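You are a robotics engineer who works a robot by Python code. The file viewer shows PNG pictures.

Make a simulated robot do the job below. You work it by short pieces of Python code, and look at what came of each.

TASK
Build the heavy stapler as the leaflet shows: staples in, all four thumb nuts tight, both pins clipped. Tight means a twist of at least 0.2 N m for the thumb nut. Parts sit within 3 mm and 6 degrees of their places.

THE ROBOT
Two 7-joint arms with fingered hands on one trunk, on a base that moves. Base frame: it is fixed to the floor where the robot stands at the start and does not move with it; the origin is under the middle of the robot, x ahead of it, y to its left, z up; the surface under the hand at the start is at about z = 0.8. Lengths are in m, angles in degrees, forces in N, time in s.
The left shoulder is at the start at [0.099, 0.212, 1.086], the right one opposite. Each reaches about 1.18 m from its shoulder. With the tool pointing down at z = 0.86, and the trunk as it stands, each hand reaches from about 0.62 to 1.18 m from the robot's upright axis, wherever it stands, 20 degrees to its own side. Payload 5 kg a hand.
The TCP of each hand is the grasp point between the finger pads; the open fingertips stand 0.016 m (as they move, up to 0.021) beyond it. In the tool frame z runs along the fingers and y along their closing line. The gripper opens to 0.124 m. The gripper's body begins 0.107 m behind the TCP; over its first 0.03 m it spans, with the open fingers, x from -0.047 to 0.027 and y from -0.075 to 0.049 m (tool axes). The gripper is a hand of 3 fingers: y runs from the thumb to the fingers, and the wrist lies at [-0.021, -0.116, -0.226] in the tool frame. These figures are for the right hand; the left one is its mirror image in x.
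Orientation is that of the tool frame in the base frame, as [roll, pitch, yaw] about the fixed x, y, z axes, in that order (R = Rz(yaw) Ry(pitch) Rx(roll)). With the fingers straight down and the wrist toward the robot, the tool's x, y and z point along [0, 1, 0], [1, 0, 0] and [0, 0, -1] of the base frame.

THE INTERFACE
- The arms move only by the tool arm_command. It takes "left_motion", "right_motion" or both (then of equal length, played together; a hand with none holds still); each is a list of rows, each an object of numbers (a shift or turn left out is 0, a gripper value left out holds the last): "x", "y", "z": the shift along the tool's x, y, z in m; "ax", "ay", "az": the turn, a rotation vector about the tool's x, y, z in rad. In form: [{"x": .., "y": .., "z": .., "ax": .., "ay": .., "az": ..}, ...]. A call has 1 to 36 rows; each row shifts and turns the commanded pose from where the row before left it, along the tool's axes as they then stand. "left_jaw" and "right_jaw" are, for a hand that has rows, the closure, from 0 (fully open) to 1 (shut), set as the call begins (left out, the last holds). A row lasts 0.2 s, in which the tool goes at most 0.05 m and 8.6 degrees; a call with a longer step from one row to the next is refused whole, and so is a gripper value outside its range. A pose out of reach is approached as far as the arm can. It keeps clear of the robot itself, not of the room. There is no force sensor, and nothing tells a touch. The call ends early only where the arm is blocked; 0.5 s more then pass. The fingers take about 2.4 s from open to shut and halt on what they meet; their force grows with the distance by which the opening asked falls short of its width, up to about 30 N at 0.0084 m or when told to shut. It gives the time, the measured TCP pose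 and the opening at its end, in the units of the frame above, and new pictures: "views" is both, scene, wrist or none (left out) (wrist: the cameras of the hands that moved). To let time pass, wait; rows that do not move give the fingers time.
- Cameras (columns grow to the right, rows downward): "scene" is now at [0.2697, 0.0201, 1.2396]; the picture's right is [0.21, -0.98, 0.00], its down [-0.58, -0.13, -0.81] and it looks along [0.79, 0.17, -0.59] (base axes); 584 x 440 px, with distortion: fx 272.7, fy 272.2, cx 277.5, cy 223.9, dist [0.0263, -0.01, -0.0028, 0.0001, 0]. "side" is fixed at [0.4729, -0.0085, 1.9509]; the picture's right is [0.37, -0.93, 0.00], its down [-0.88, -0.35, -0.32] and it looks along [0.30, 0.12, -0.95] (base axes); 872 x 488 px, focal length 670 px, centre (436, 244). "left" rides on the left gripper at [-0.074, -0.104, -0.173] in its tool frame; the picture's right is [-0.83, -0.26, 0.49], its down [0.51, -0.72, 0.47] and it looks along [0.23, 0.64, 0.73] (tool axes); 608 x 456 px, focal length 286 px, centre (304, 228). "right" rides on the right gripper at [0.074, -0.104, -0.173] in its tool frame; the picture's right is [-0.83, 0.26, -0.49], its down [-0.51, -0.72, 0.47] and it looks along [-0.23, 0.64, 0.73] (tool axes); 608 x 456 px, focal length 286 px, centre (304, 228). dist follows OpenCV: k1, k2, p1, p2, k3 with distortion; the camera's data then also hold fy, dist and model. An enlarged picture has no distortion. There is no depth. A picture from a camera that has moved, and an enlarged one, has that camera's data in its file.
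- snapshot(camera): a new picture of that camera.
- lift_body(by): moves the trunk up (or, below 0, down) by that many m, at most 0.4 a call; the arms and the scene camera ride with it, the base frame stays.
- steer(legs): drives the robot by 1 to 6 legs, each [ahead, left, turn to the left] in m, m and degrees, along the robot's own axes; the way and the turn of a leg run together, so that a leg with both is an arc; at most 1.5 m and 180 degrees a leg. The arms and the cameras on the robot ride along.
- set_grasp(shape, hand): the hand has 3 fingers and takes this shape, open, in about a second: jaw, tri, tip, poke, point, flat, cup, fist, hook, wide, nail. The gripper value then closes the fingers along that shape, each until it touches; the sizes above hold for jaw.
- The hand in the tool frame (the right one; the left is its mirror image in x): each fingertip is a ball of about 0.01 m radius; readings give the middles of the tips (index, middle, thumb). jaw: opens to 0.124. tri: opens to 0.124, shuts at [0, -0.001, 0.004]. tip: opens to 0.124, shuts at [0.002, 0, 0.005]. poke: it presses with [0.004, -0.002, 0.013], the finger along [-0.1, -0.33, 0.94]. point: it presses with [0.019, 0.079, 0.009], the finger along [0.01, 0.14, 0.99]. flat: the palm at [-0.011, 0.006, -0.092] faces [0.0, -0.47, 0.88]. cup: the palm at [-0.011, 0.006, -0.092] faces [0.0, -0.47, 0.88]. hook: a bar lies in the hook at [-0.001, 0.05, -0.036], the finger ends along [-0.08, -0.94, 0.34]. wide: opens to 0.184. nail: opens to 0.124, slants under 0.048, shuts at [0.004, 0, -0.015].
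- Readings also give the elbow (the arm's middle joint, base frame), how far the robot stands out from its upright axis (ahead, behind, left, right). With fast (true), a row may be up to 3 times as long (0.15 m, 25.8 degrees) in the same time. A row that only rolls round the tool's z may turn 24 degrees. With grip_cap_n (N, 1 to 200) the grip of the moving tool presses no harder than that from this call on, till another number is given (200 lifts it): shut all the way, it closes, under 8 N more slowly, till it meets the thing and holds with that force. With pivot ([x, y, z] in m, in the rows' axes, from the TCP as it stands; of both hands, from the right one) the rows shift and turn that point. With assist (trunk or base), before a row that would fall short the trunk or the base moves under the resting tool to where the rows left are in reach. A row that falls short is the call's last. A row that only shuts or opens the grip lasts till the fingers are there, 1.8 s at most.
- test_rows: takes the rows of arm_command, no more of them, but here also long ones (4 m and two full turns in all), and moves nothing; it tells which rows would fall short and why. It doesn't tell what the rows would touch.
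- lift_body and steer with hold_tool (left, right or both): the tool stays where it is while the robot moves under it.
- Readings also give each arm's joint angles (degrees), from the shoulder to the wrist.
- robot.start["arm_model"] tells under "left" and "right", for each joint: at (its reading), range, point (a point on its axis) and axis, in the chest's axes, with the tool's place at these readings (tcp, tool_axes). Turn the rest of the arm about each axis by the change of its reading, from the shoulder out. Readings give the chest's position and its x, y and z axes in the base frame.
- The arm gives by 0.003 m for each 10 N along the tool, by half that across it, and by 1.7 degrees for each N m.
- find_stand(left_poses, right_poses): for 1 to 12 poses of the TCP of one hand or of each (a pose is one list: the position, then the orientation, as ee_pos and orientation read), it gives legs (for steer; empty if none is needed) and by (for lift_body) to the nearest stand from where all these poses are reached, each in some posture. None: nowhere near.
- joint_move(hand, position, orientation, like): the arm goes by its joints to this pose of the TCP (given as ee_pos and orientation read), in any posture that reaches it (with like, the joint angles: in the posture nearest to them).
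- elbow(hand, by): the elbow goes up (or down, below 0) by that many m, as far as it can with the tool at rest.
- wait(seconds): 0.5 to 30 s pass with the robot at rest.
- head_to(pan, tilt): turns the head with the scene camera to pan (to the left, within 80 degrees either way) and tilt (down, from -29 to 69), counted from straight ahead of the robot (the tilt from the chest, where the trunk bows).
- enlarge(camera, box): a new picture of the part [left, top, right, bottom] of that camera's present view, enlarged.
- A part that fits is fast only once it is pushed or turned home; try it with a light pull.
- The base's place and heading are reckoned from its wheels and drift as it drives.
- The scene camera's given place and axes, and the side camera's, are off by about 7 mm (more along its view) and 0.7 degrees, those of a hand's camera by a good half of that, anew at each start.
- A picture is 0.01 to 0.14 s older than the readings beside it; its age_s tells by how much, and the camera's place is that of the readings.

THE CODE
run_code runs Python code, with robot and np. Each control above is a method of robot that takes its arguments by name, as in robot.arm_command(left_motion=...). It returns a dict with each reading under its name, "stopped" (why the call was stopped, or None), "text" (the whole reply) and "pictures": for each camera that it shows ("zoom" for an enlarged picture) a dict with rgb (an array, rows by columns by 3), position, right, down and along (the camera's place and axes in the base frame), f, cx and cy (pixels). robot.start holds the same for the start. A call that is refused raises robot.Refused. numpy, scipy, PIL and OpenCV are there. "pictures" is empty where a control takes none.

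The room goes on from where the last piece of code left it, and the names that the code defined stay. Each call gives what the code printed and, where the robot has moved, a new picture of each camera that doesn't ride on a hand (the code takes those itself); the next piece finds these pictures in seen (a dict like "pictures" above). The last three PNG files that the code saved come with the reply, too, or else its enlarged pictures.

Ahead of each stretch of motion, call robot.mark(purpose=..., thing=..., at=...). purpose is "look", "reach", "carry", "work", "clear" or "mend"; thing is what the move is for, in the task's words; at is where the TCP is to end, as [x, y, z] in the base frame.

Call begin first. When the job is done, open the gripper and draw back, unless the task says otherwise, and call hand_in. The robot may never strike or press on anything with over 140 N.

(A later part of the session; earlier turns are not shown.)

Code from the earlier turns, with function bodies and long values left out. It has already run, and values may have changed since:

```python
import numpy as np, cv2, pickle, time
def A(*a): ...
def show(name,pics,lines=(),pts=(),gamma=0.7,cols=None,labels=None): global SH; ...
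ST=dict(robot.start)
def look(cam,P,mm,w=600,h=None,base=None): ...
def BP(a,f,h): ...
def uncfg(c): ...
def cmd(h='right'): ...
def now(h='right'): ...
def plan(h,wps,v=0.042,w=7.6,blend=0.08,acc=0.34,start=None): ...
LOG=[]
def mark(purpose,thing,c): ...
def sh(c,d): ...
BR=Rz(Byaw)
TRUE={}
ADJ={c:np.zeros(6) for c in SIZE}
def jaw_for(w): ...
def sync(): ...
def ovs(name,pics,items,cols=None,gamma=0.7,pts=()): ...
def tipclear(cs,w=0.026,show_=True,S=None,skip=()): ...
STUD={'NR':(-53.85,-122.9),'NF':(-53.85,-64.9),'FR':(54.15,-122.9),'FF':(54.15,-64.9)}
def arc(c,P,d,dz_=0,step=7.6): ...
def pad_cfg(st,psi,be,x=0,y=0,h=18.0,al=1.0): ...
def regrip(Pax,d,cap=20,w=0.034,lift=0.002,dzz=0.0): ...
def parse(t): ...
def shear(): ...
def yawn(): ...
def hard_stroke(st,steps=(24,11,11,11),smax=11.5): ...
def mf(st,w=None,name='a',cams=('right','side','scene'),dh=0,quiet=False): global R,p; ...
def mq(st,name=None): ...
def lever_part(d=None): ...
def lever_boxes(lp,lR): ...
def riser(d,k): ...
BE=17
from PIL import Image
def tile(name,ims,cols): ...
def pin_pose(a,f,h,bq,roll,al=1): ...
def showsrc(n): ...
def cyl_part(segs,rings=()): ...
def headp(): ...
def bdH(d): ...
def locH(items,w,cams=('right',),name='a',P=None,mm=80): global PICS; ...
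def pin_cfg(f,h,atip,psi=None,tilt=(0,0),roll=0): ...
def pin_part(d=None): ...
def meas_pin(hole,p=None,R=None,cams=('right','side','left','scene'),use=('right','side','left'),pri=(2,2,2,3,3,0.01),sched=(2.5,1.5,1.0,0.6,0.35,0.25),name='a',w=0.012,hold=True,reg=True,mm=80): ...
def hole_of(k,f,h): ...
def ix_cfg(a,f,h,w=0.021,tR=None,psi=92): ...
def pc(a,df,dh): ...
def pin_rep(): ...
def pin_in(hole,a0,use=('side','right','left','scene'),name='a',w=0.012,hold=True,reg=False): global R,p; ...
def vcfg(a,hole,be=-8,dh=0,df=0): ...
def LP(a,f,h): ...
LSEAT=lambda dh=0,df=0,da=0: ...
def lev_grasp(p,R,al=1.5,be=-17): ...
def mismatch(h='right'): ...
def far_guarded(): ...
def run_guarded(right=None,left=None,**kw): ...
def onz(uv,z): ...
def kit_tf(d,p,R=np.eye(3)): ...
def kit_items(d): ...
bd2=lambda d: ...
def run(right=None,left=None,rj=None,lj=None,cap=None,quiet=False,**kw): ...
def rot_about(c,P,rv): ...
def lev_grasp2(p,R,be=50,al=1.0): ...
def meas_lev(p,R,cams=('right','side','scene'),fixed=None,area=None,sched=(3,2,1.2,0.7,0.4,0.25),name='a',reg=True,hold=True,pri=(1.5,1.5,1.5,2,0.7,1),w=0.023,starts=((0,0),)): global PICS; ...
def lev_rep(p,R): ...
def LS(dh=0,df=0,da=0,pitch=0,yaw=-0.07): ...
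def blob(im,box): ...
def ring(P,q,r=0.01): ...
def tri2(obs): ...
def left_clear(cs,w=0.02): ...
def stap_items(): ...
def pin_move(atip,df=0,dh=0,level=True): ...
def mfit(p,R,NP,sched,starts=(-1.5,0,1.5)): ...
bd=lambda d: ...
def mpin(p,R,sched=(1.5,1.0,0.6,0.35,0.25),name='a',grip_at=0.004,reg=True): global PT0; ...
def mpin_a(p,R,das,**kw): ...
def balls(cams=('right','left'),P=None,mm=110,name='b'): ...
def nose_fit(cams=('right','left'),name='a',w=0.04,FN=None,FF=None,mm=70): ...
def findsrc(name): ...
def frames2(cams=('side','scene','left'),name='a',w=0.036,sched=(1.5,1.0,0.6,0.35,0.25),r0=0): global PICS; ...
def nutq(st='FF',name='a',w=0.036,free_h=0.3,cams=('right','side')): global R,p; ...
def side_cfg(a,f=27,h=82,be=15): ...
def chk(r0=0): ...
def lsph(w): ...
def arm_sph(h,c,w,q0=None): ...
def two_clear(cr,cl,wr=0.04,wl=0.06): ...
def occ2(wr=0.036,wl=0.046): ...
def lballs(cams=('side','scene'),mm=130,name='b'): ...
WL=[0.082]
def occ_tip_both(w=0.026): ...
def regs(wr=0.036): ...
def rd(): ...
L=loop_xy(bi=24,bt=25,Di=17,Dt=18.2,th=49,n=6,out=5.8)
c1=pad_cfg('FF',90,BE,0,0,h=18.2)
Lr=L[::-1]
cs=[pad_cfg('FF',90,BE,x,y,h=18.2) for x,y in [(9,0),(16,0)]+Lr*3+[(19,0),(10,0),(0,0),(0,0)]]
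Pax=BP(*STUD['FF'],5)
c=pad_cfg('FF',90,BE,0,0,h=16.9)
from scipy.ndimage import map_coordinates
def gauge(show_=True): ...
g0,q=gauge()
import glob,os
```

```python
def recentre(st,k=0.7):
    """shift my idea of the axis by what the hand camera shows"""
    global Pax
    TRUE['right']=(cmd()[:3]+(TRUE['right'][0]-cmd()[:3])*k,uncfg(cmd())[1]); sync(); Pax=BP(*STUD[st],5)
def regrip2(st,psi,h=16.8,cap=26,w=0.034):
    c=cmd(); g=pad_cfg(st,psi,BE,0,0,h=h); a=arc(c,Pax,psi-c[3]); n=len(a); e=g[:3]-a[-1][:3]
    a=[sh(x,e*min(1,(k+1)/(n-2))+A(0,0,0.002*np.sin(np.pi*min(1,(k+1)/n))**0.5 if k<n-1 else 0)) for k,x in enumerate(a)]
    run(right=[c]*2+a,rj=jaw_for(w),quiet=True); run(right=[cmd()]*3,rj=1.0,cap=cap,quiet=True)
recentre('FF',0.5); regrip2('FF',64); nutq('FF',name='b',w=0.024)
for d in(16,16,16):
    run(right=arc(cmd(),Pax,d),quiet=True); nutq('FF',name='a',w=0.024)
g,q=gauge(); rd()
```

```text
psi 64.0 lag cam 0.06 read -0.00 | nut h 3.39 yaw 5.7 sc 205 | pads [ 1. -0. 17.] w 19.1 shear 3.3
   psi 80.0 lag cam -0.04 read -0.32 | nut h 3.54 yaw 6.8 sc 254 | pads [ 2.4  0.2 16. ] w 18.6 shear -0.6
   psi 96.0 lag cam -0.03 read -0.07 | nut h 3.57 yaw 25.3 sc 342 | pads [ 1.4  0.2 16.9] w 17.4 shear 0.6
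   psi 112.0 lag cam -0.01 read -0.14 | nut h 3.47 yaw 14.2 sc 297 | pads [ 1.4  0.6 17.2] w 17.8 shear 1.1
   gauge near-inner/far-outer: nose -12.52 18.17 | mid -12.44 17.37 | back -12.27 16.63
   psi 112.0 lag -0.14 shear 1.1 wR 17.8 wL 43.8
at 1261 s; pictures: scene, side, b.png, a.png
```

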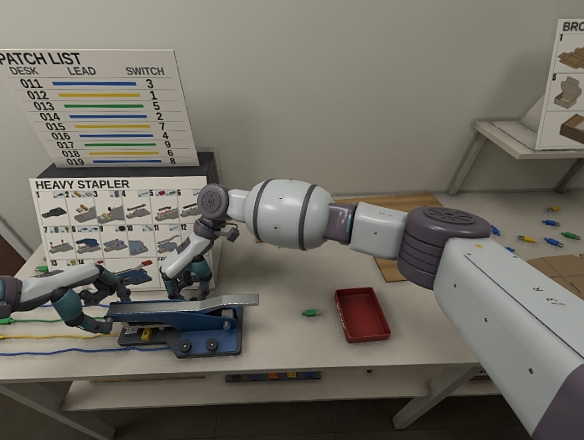

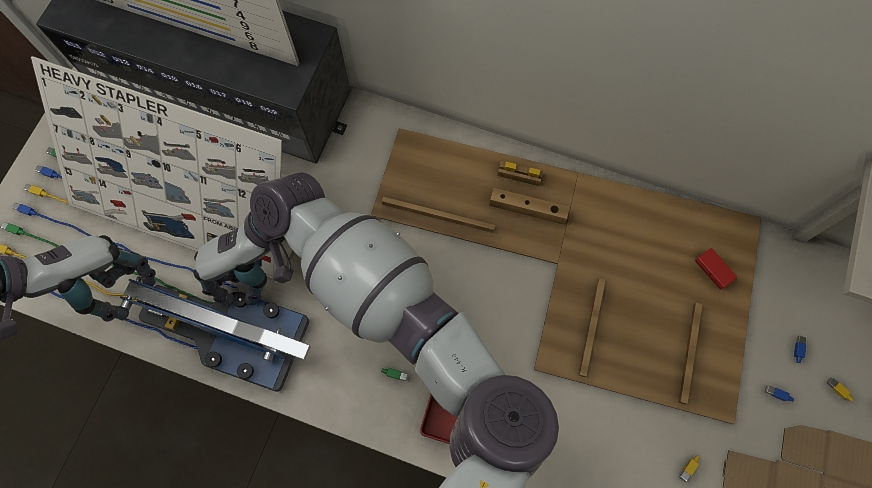

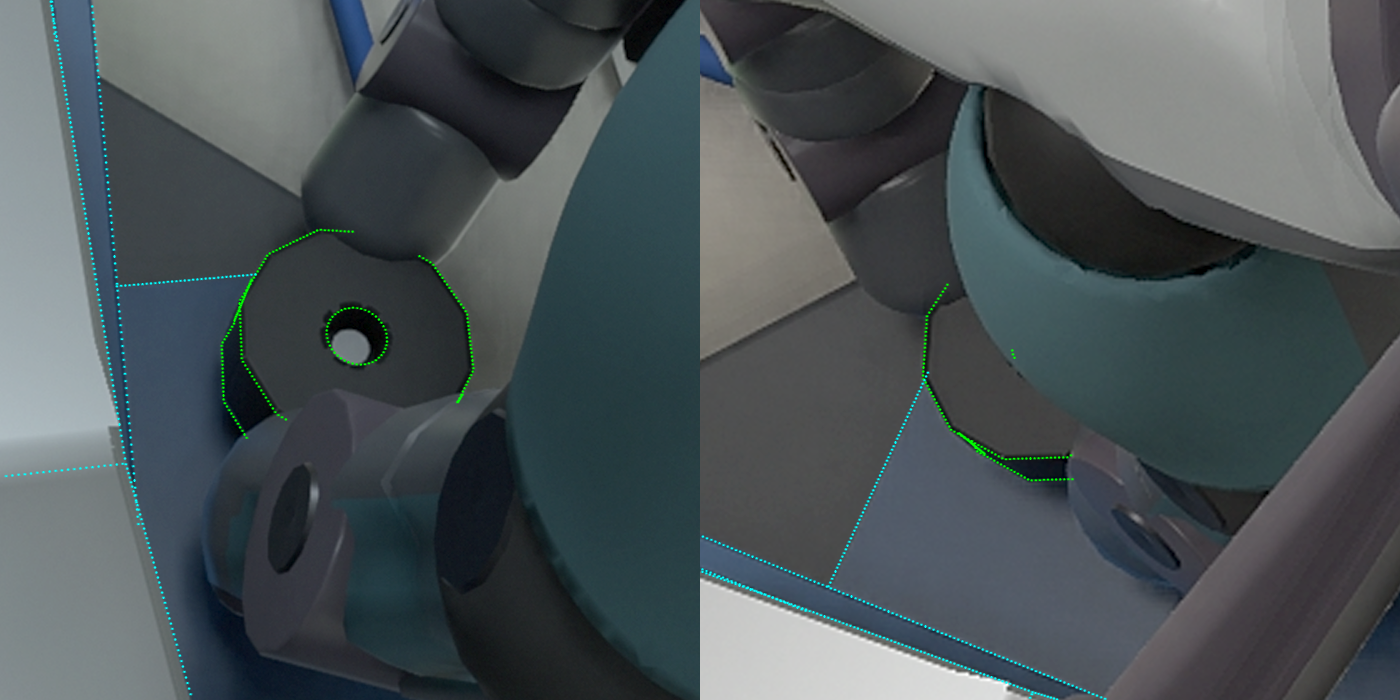

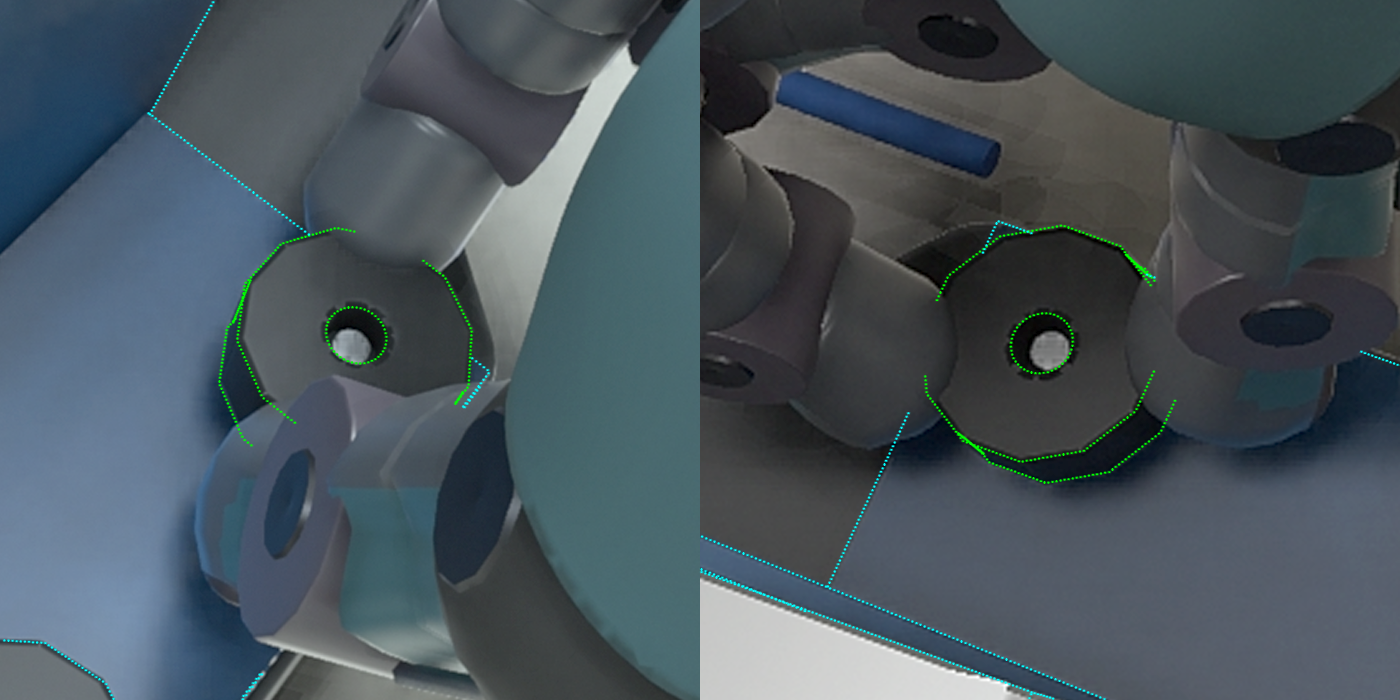

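```python
recentre('FF',0.5); regrip2('FF',62); nutq('FF',name=None,w=0.024)
for d in(25,25):
    run(right=arc(cmd(),Pax,d),quiet=True); nutq('FF',name='a',w=0.024)
g,q=gauge(); rd()
```

```text
psi 62.0 lag cam 0.08 read -0.03 | nut h 3.41 yaw 12.7 sc 213 | pads [ 0.2 -0.7 17.4] w 16.5 shear 3.1
   psi 87.0 lag cam -0.20 read -0.42 | nut h 3.61 yaw 3.2 sc 289 | pads [ 0.9  0.1 17.4] w 16.3 shear -0.1
   psi 112.0 lag cam -0.08 read -0.18 | nut h 3.50 yaw 3.8 sc 342 | pads [ 0.7  0.1 17.6] w 15.2 shear 1.7
   gauge near-inner/far-outer: nose -12.52 18.23 | mid -12.45 17.39 | back -12.29 16.63
   psi 112.0 lag -0.18 shear 1.7 wR 15.2 wL 41.8
at 1269 s; pictures: scene, side, a.png
```

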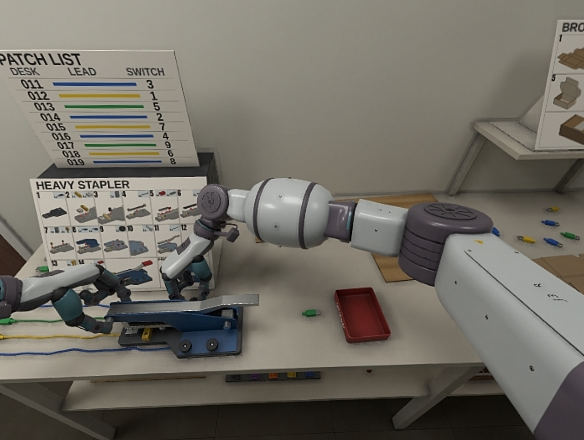

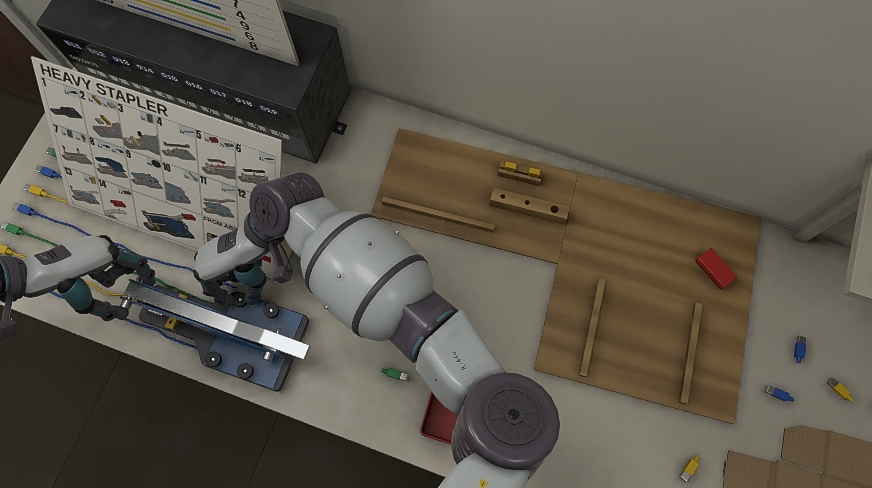

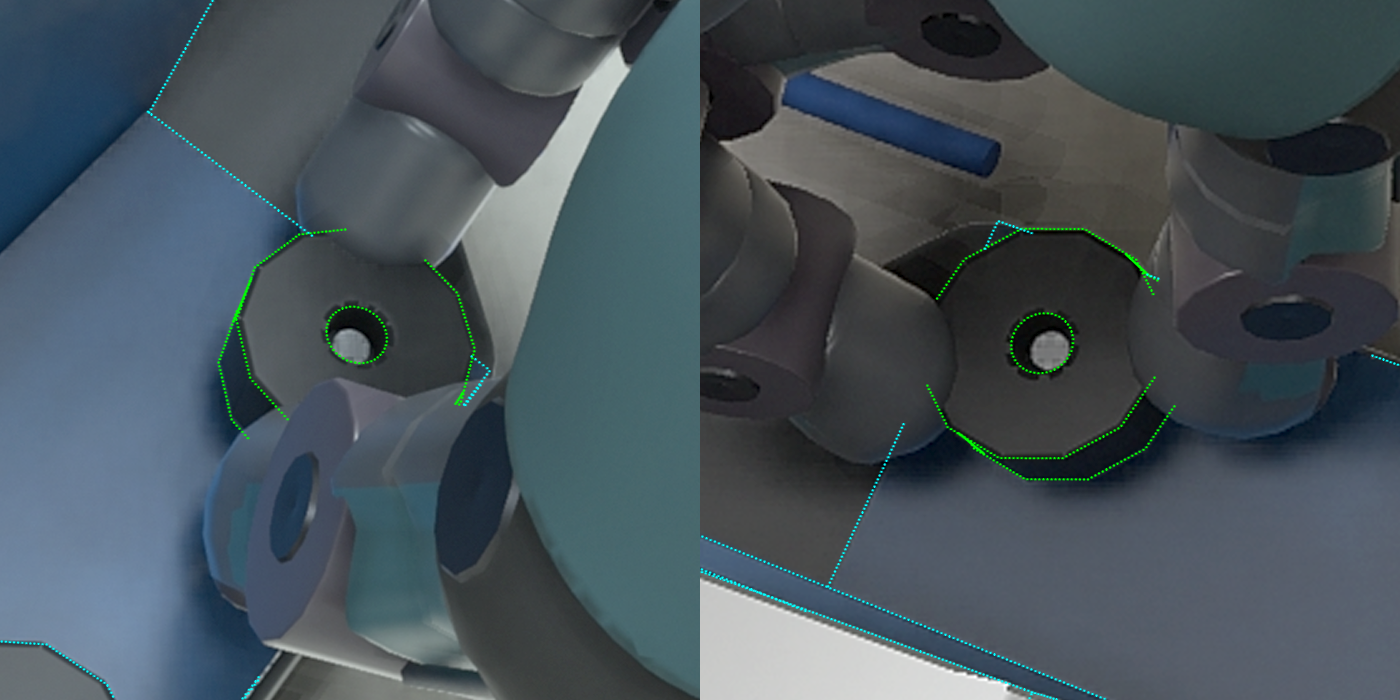

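```python
recentre('FF',0.5); regrip2('FF',62,h=16.6,cap=16); run(right=arc(cmd(),Pax,50),quiet=True); nutq('FF',name=None,w=0.024); g,q=gauge()
recentre('FF',0.6)
gR=pad_cfg('FR',70,BE,0,0,h=17.2); c0=cmd(); c1=sh(c0,BR@A(0.003,0,0.027)); c1[3]=104; c2=sh(gR,BR@A(0.004,0.003,0.027)); c2[3]=74
cs=[c0]*2+plan('right',[c1,c2,gR],v=[0.012,0.02,0.008],blend=[0.012,0.012])+[gR]
bb=tipclear(cs[3:],0.035,show_=False,skip=('nutA','nutD')); print({k:v for k,v in bb.items() if v[0]<30},len(cs))
mark('mend','thumb nut',gR); run(right=cs,rj=jaw_for(0.036),cap=8)
CUR='nutA'; nutq('FR',name='a'); g,q=gauge()
```

```text
psi 112.0 lag cam 0.05 read -0.20 | nut h 3.56 yaw 13.9 sc 298 | pads [ 0.6  0.2 17.1] w 17.0 shear -0.3
   gauge near-inner/far-outer: nose -12.53 18.05 | mid -12.47 17.27 | back -12.30 16.55
{'plates': (15.9, 'th ip', 10), 'flange': (2.8, 'th tip', 9), 'lever': (22.6, 'ix pip', 0), 'handle': (23.6, 'thenar', 9), 'pin2': (3.1, 'th ip', 10)} 14
right at [0.6159 0.3408 0.835 ] [70.1  0.7 17.3] err mm/deg [-1.4 -0.9 -0.9  0.1 -0.3  0.3] w 0.0394 q [ 101   28 -100  102   90  -38    3] elb [ 0.52 -0.21  1.16] t 1281.0
   psi 70.0 lag cam 0.28 read 0.14 | nut h 3.52 yaw 22.3 sc 387 | pads [-1.  -0.9 17.1] w 39.4 shear 1.6
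   gauge near-inner/far-outer: nose -12.55 18.06 | mid -12.48 17.27 | back -12.31 16.55
at 1281 s; pictures: scene, side, a.png
```

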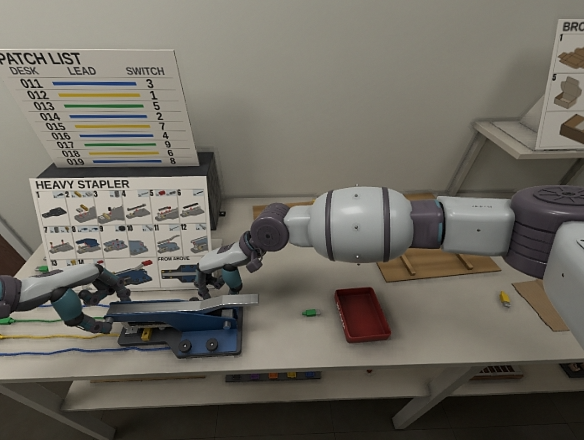

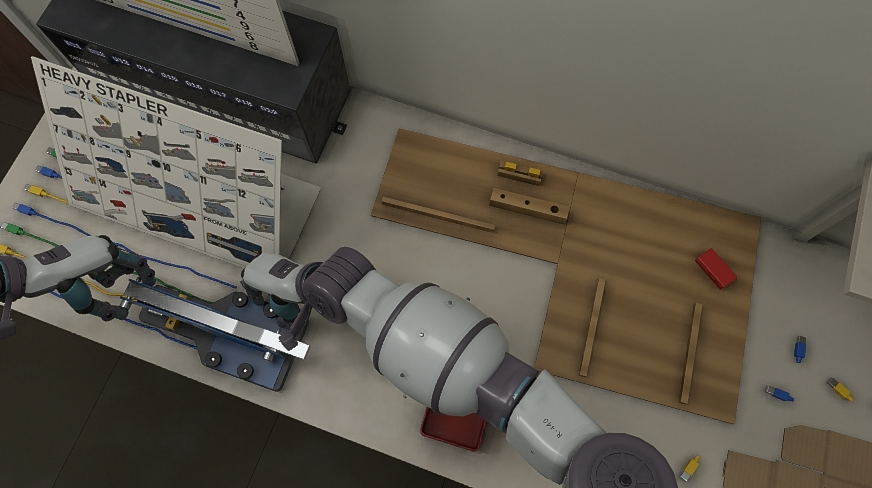

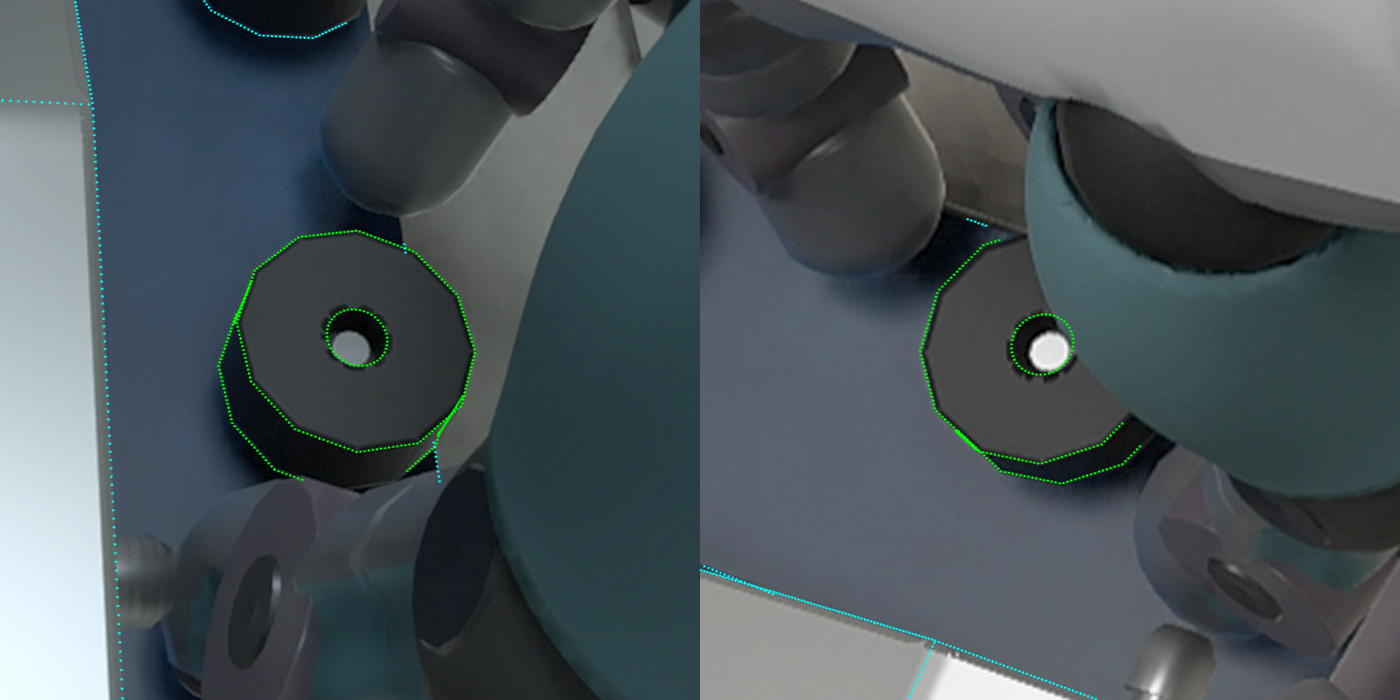

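```python
sync(); Pax=BP(*STUD['FR'],5)
c=pad_cfg('FR',70,BE,0,0,h=16.5); run(right=[c]*3,rj=1.0,cap=26,quiet=True)
for k in range(2):
    if k: recentre('FR',0.5); regrip2('FR',70,h=16.5); nutq('FR',name=None,w=0.024)
    for d in(24,24):
        run(right=arc(cmd(),Pax,d),quiet=True); nutq('FR',name='a',w=0.024); g,q=gauge()
    if g[0,1]<17.3: break
rd()
```

```text
psi 94.0 lag cam -0.24 read -0.30 | nut h 3.25 yaw 23.0 sc 323 | pads [ 1.4 -1.  17.6] w 18.2 shear 5.1
   gauge near-inner/far-outer: nose -12.55 18.03 | mid -12.48 17.25 | back -12.31 16.54
   psi 118.0 lag cam -0.33 read -0.44 | nut h 3.04 yaw 18.2 sc 308 | pads [ 1.7 -0.1 17.5] w 18.1 shear 6.1
   gauge near-inner/far-outer: nose -12.58 17.99 | mid -12.48 17.22 | back -12.32 16.51
   psi 70.0 lag cam -0.35 read -0.56 | nut h 3.31 yaw 23.2 sc 232 | pads [-0.5 -0.1 16.7] w 17.0 shear 6.6
   psi 94.0 lag cam -0.75 read -0.80 | nut h 3.25 yaw 4.8 sc 274 | pads [-0.2  0.4 17.2] w 16.4 shear -0.1
   gauge near-inner/far-outer: nose -12.60 17.92 | mid -12.50 17.15 | back -12.33 16.45
   psi 118.0 lag cam -0.61 read -0.81 | nut h 3.33 yaw 28.8 sc 304 | pads [-0.4  0.  18.1] w 16.4 shear -0.8
   gauge near-inner/far-outer: nose -12.60 17.81 | mid -12.49 17.05 | back -12.33 16.39
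   psi 118.0 lag -0.81 shear -0.8 wR 16.4 wL 42.6
at 1293 s; pictures: scene, side, a.png
```

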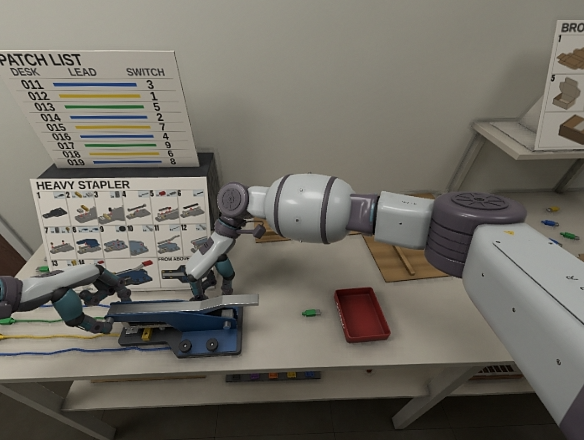

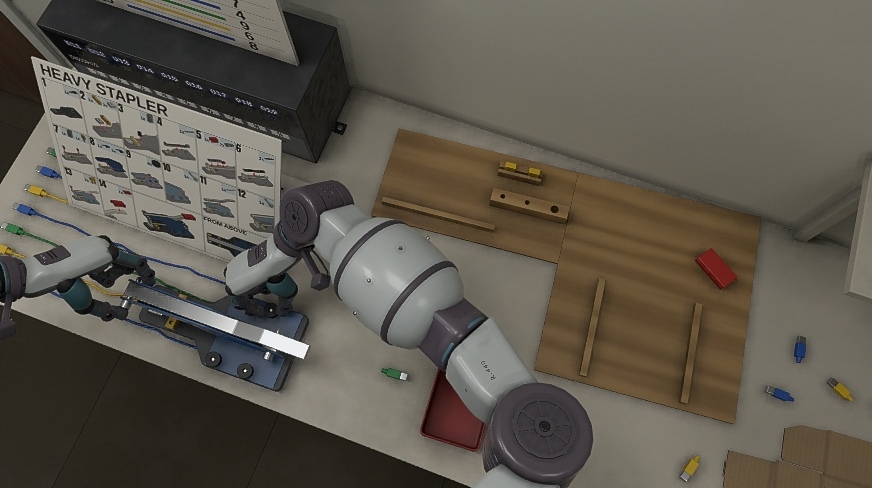

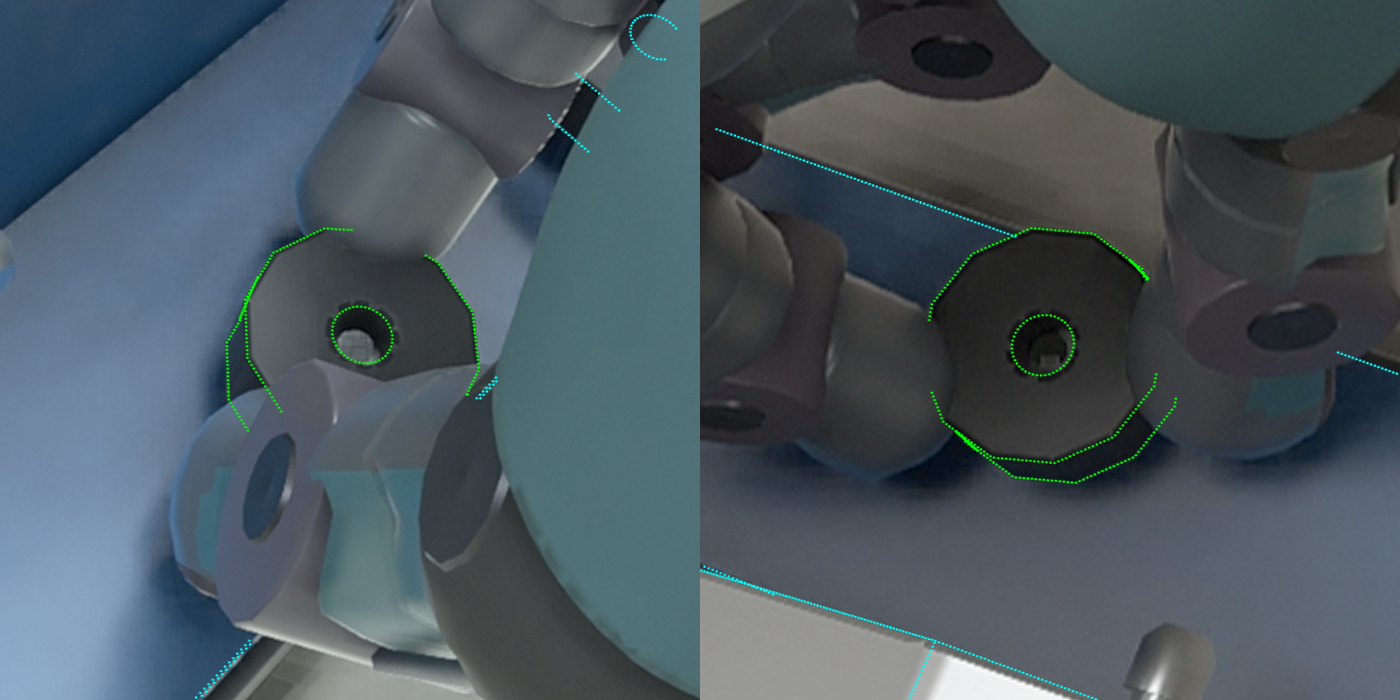

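```python
mark('mend','side frame',cmd('left')); run(left=[cmd('left')]*3,lj=jaw_for(0.034),cap=30)
g,q=gauge(); show('a',[look('side',BP(0,70,80),80,900,700),look('side',BP(50,-95,5),110,900,700)])
```

```text
left at [0.548  0.5376 0.897 ] [-13.5   1.2 -22.1] err mm/deg [ 1.7 -2.9 -0.3  0.3  0.2 -0.1] w 0.0402 q [ 15  35  22 128  65 -85   7] elb [0.07 0.69 0.88] t 1299.5
   gauge near-inner/far-outer: nose -12.59 17.98 | mid -12.49 17.20 | back -12.31 16.47
at 1299 s; pictures: scene, side, a.png
```

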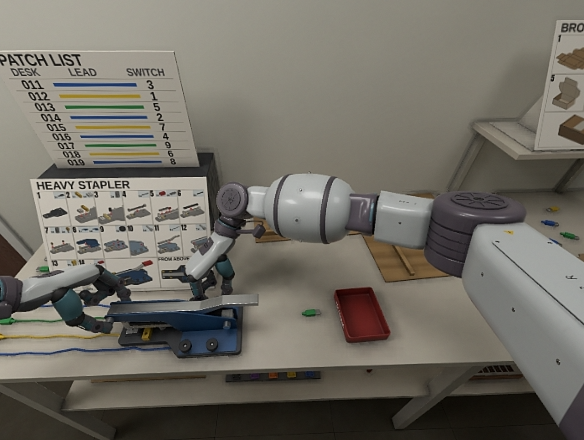

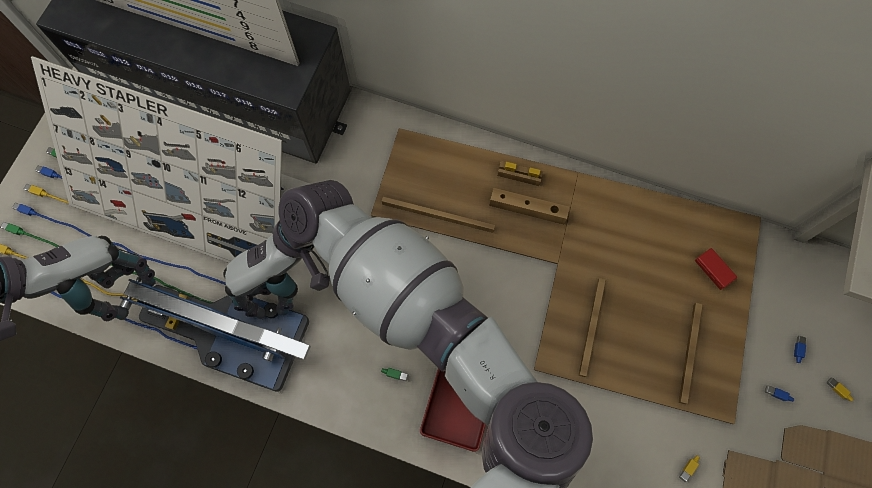

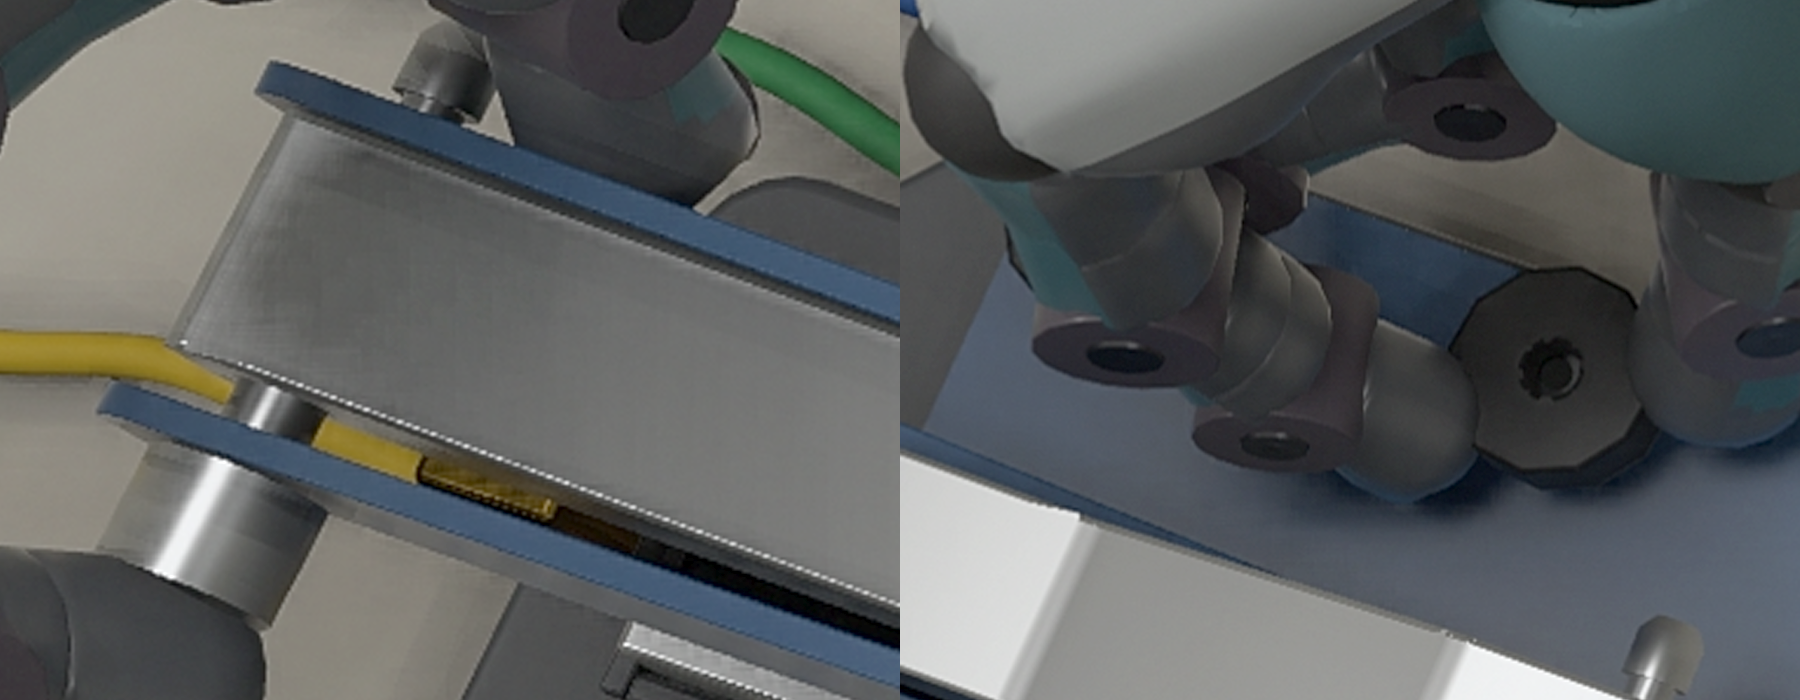

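```python
run(left=[cmd('left')]*2,lj=jaw_for(0.052),cap=12); WL[0]=0.054; g,q=gauge()
mark('mend','thumb nut',cmd()); recentre('FR',0.5); regrip2('FR',70,h=16.5); nutq('FR',name=None,w=0.024)
for d in(24,24):
    run(right=arc(cmd(),Pax,d),quiet=True); nutq('FR',name=None,w=0.024); g,q=gauge()
regs(0.024); lballs(mm=110); show('a',[look('side',BP(18,83,78),30,900),look('right',BP(18,83,78),60,900)])
```

```text
left at [0.5475 0.5375 0.8941] [-14.    1.2 -22.1] err mm/deg [ 1.2 -3.  -3.2 -0.2  0.2 -0.1] w 0.0536 q [ 15  35  22 128  66 -85   6] elb [0.06 0.69 0.88] t 1301.2
   gauge near-inner/far-outer: nose -12.58 18.38 | mid -12.49 17.47 | back -12.31 16.61
   psi 70.0 lag cam -0.04 read -0.27 | nut h 3.43 yaw 10.5 sc 63 | pads [-8.6  1.1 21. ] w 13.0 shear 11.5
   psi 94.0 lag cam -1.81 read -0.53 | nut h 3.24 yaw 29.4 sc 64 | pads [-10.   -6.7  24.2] w 8.2 shear 8.0
   gauge near-inner/far-outer: nose -14.05 16.16 | mid -12.32 17.00 | back -10.78 17.64
   psi 118.0 lag cam -2.26 read -0.91 | nut h 3.33 yaw 29.9 sc 58 | pads [-7.  -8.4 26.9] w 7.1 shear 6.1
   gauge near-inner/far-outer: nose -14.65 15.56 | mid -12.39 16.88 | back -10.42 17.97
   reg  right 637/1607 side 456/2403 scene 933/2161 left 367/1923
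   true-cmd R [-8.23 -7.81 10.07 -1.81 -0.97 -0.28] L [-2.52 -1.48  2.82 -0.41  0.08  0.45]
   L index [26.5 62.7 81.7] thumb [-44.2  84.1  80.5] w 0.0526
at 1310 s; pictures: scene, side, b.png, a.png
```

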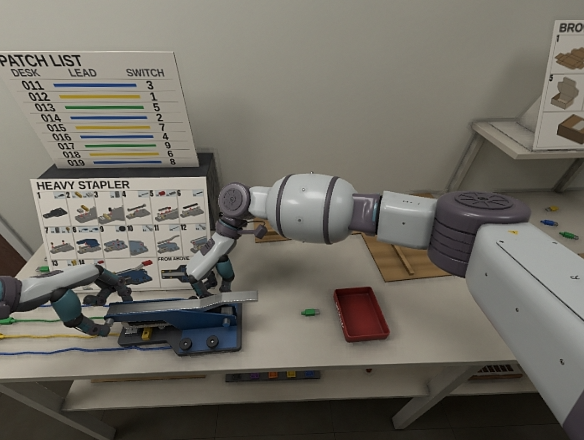

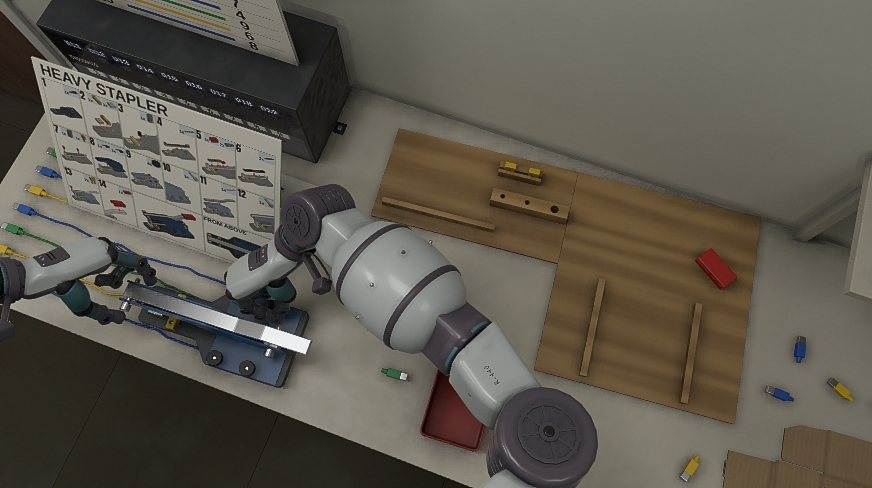

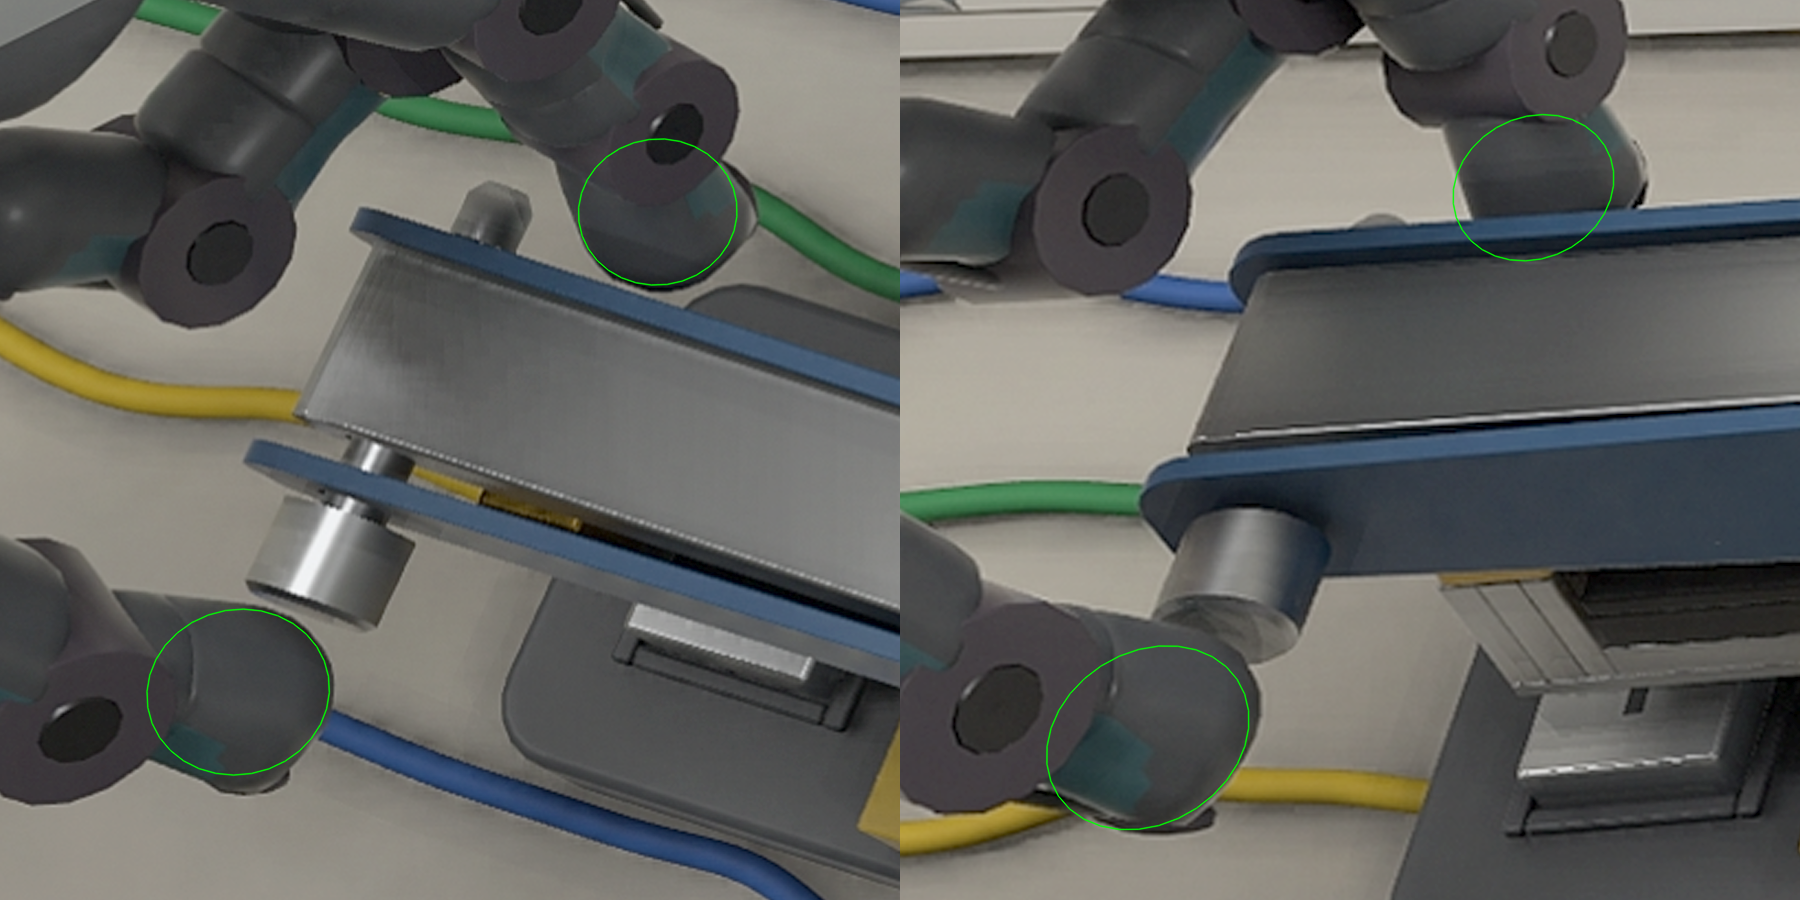

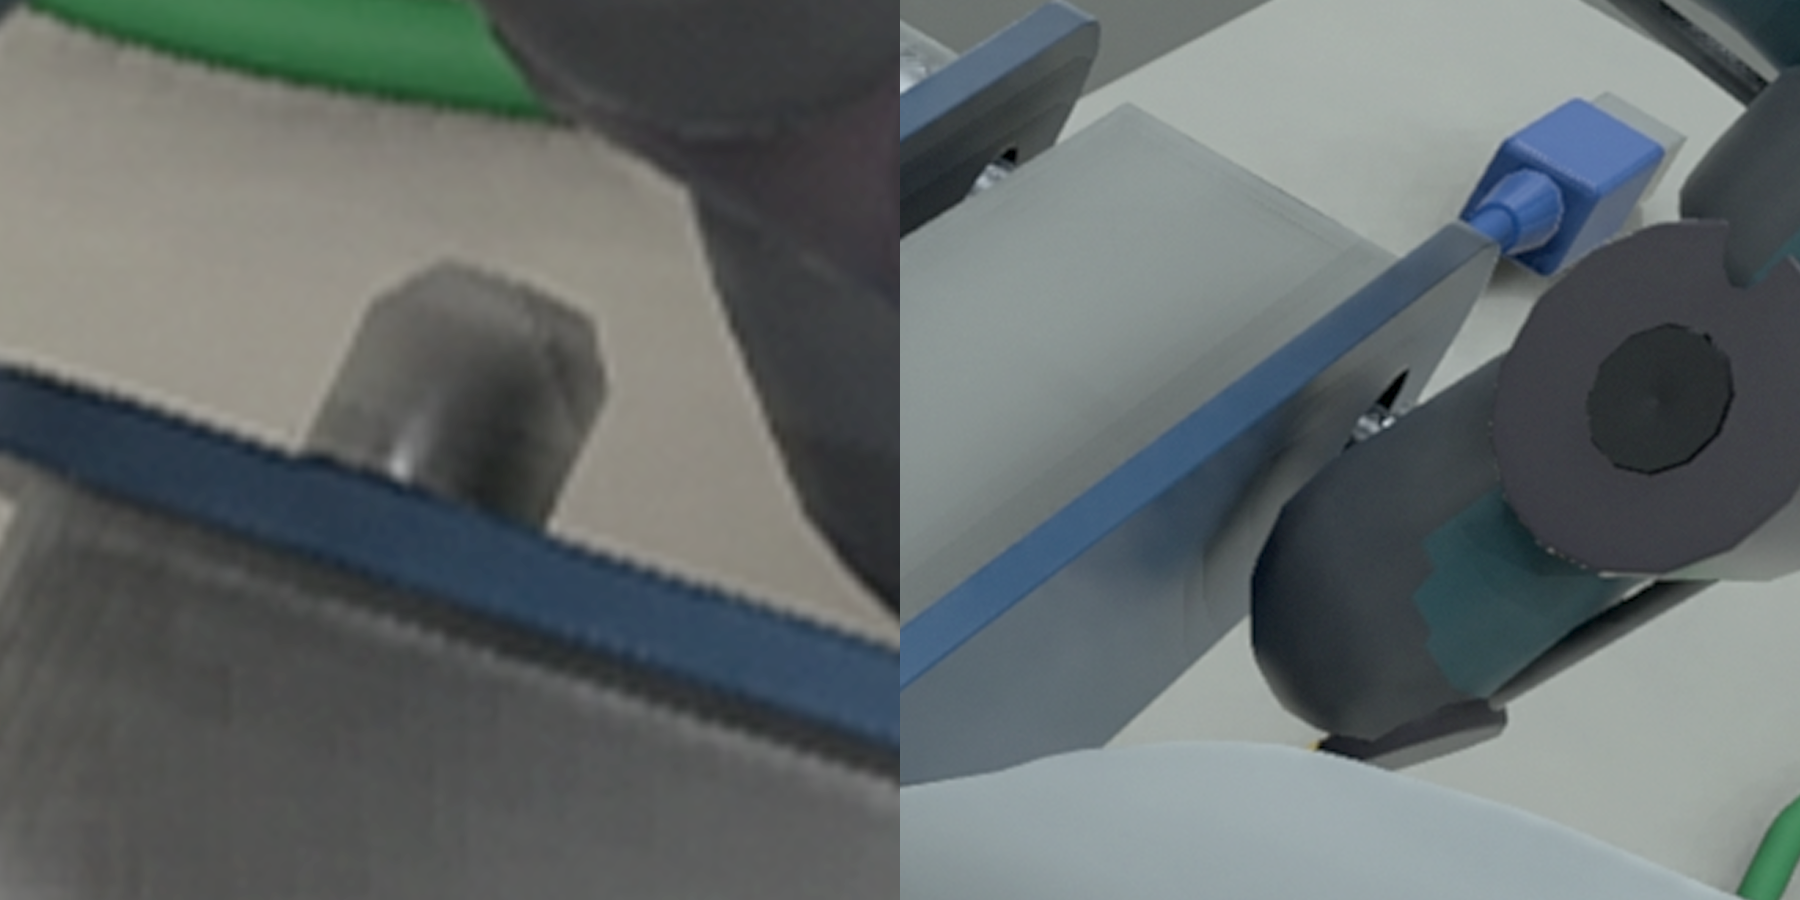

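```python
print(LOG[-3][:900]); print(cmd(),now(),ST['right_fingertips'])
for c in ADJ: ADJ[c]=np.zeros(6) if c!='scene' else A(0.0007,-0.0014,-0.0017,-0.0012,-0.0001,0.0002)
show('a',[look('side',BP(30,-110,15),190,900),look('right',BP(45,-115,15),150,900)])
ovs('b',[look('scene',BP(0,-50,30),340,1700,800)],stap_items())
ovs('c',[look('side',BP(0,-50,30),380,1700,1000)],stap_items())
```

```text
t: 1306.6
left_ee_pos: [0.5395, 0.5382, 0.9011]
left_orientation: [178.7, 22.1, 75.6]
left_gripper_width: 0.0536
left_shape: tip
left_fingertips: [[0.0, 0.0365, 0.0054], [0.0129, -0.0037, -0.0576], [0.0004, -0.0378, 0.004]]
left_joint angles: [15.4, 34.7, 21.9, 127.6, 65.7, -84.9, 6.2]
left_elbow: [0.0663, 0.6922, 0.8813]
right_ee_pos: [0.6034, 0.3445, 0.8423]
right_orientation: [178.4, -17.6, 160.3]
right_gripper_width: 0.013
right_shape: tip
right_fingertips: [[0.0085, 0.0008, 0.0006], [-0.013, -0.0039, -0.0682], [-0.003, -0.0176, 0.0028]]
right_joint angles: [103.2, 27.8, -102.9, 102.6, 91.3, -34.8, 4.1]
right_elbow: [0.5256, -0.2071, 1.172]
right joints allow a turn about the tool's z of: [160.0, -170.0]
trunk travel left (down, up): [-0.459, 0.104]
robot x, y, heading: [0.0331, 0.1952, 0.2]
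stands out: [0.69, 0.26, 0.595, 0.485]
chest position: [0.0743, 0.1965, 1.2763]
chest axes: [
[  0.6174   0.3442   0.8352 118.       1.      17.    ] [  0.6083   0.3394   0.838  117.0936   1.1136  17.0435] [[0.0062, -0.0023, 0.0005], [-0.0134, -0.0035, -0.0707], [0.0001, -0.0145, 0.0026]]
at 1310 s; pictures: a.png, b.png, c.png
```

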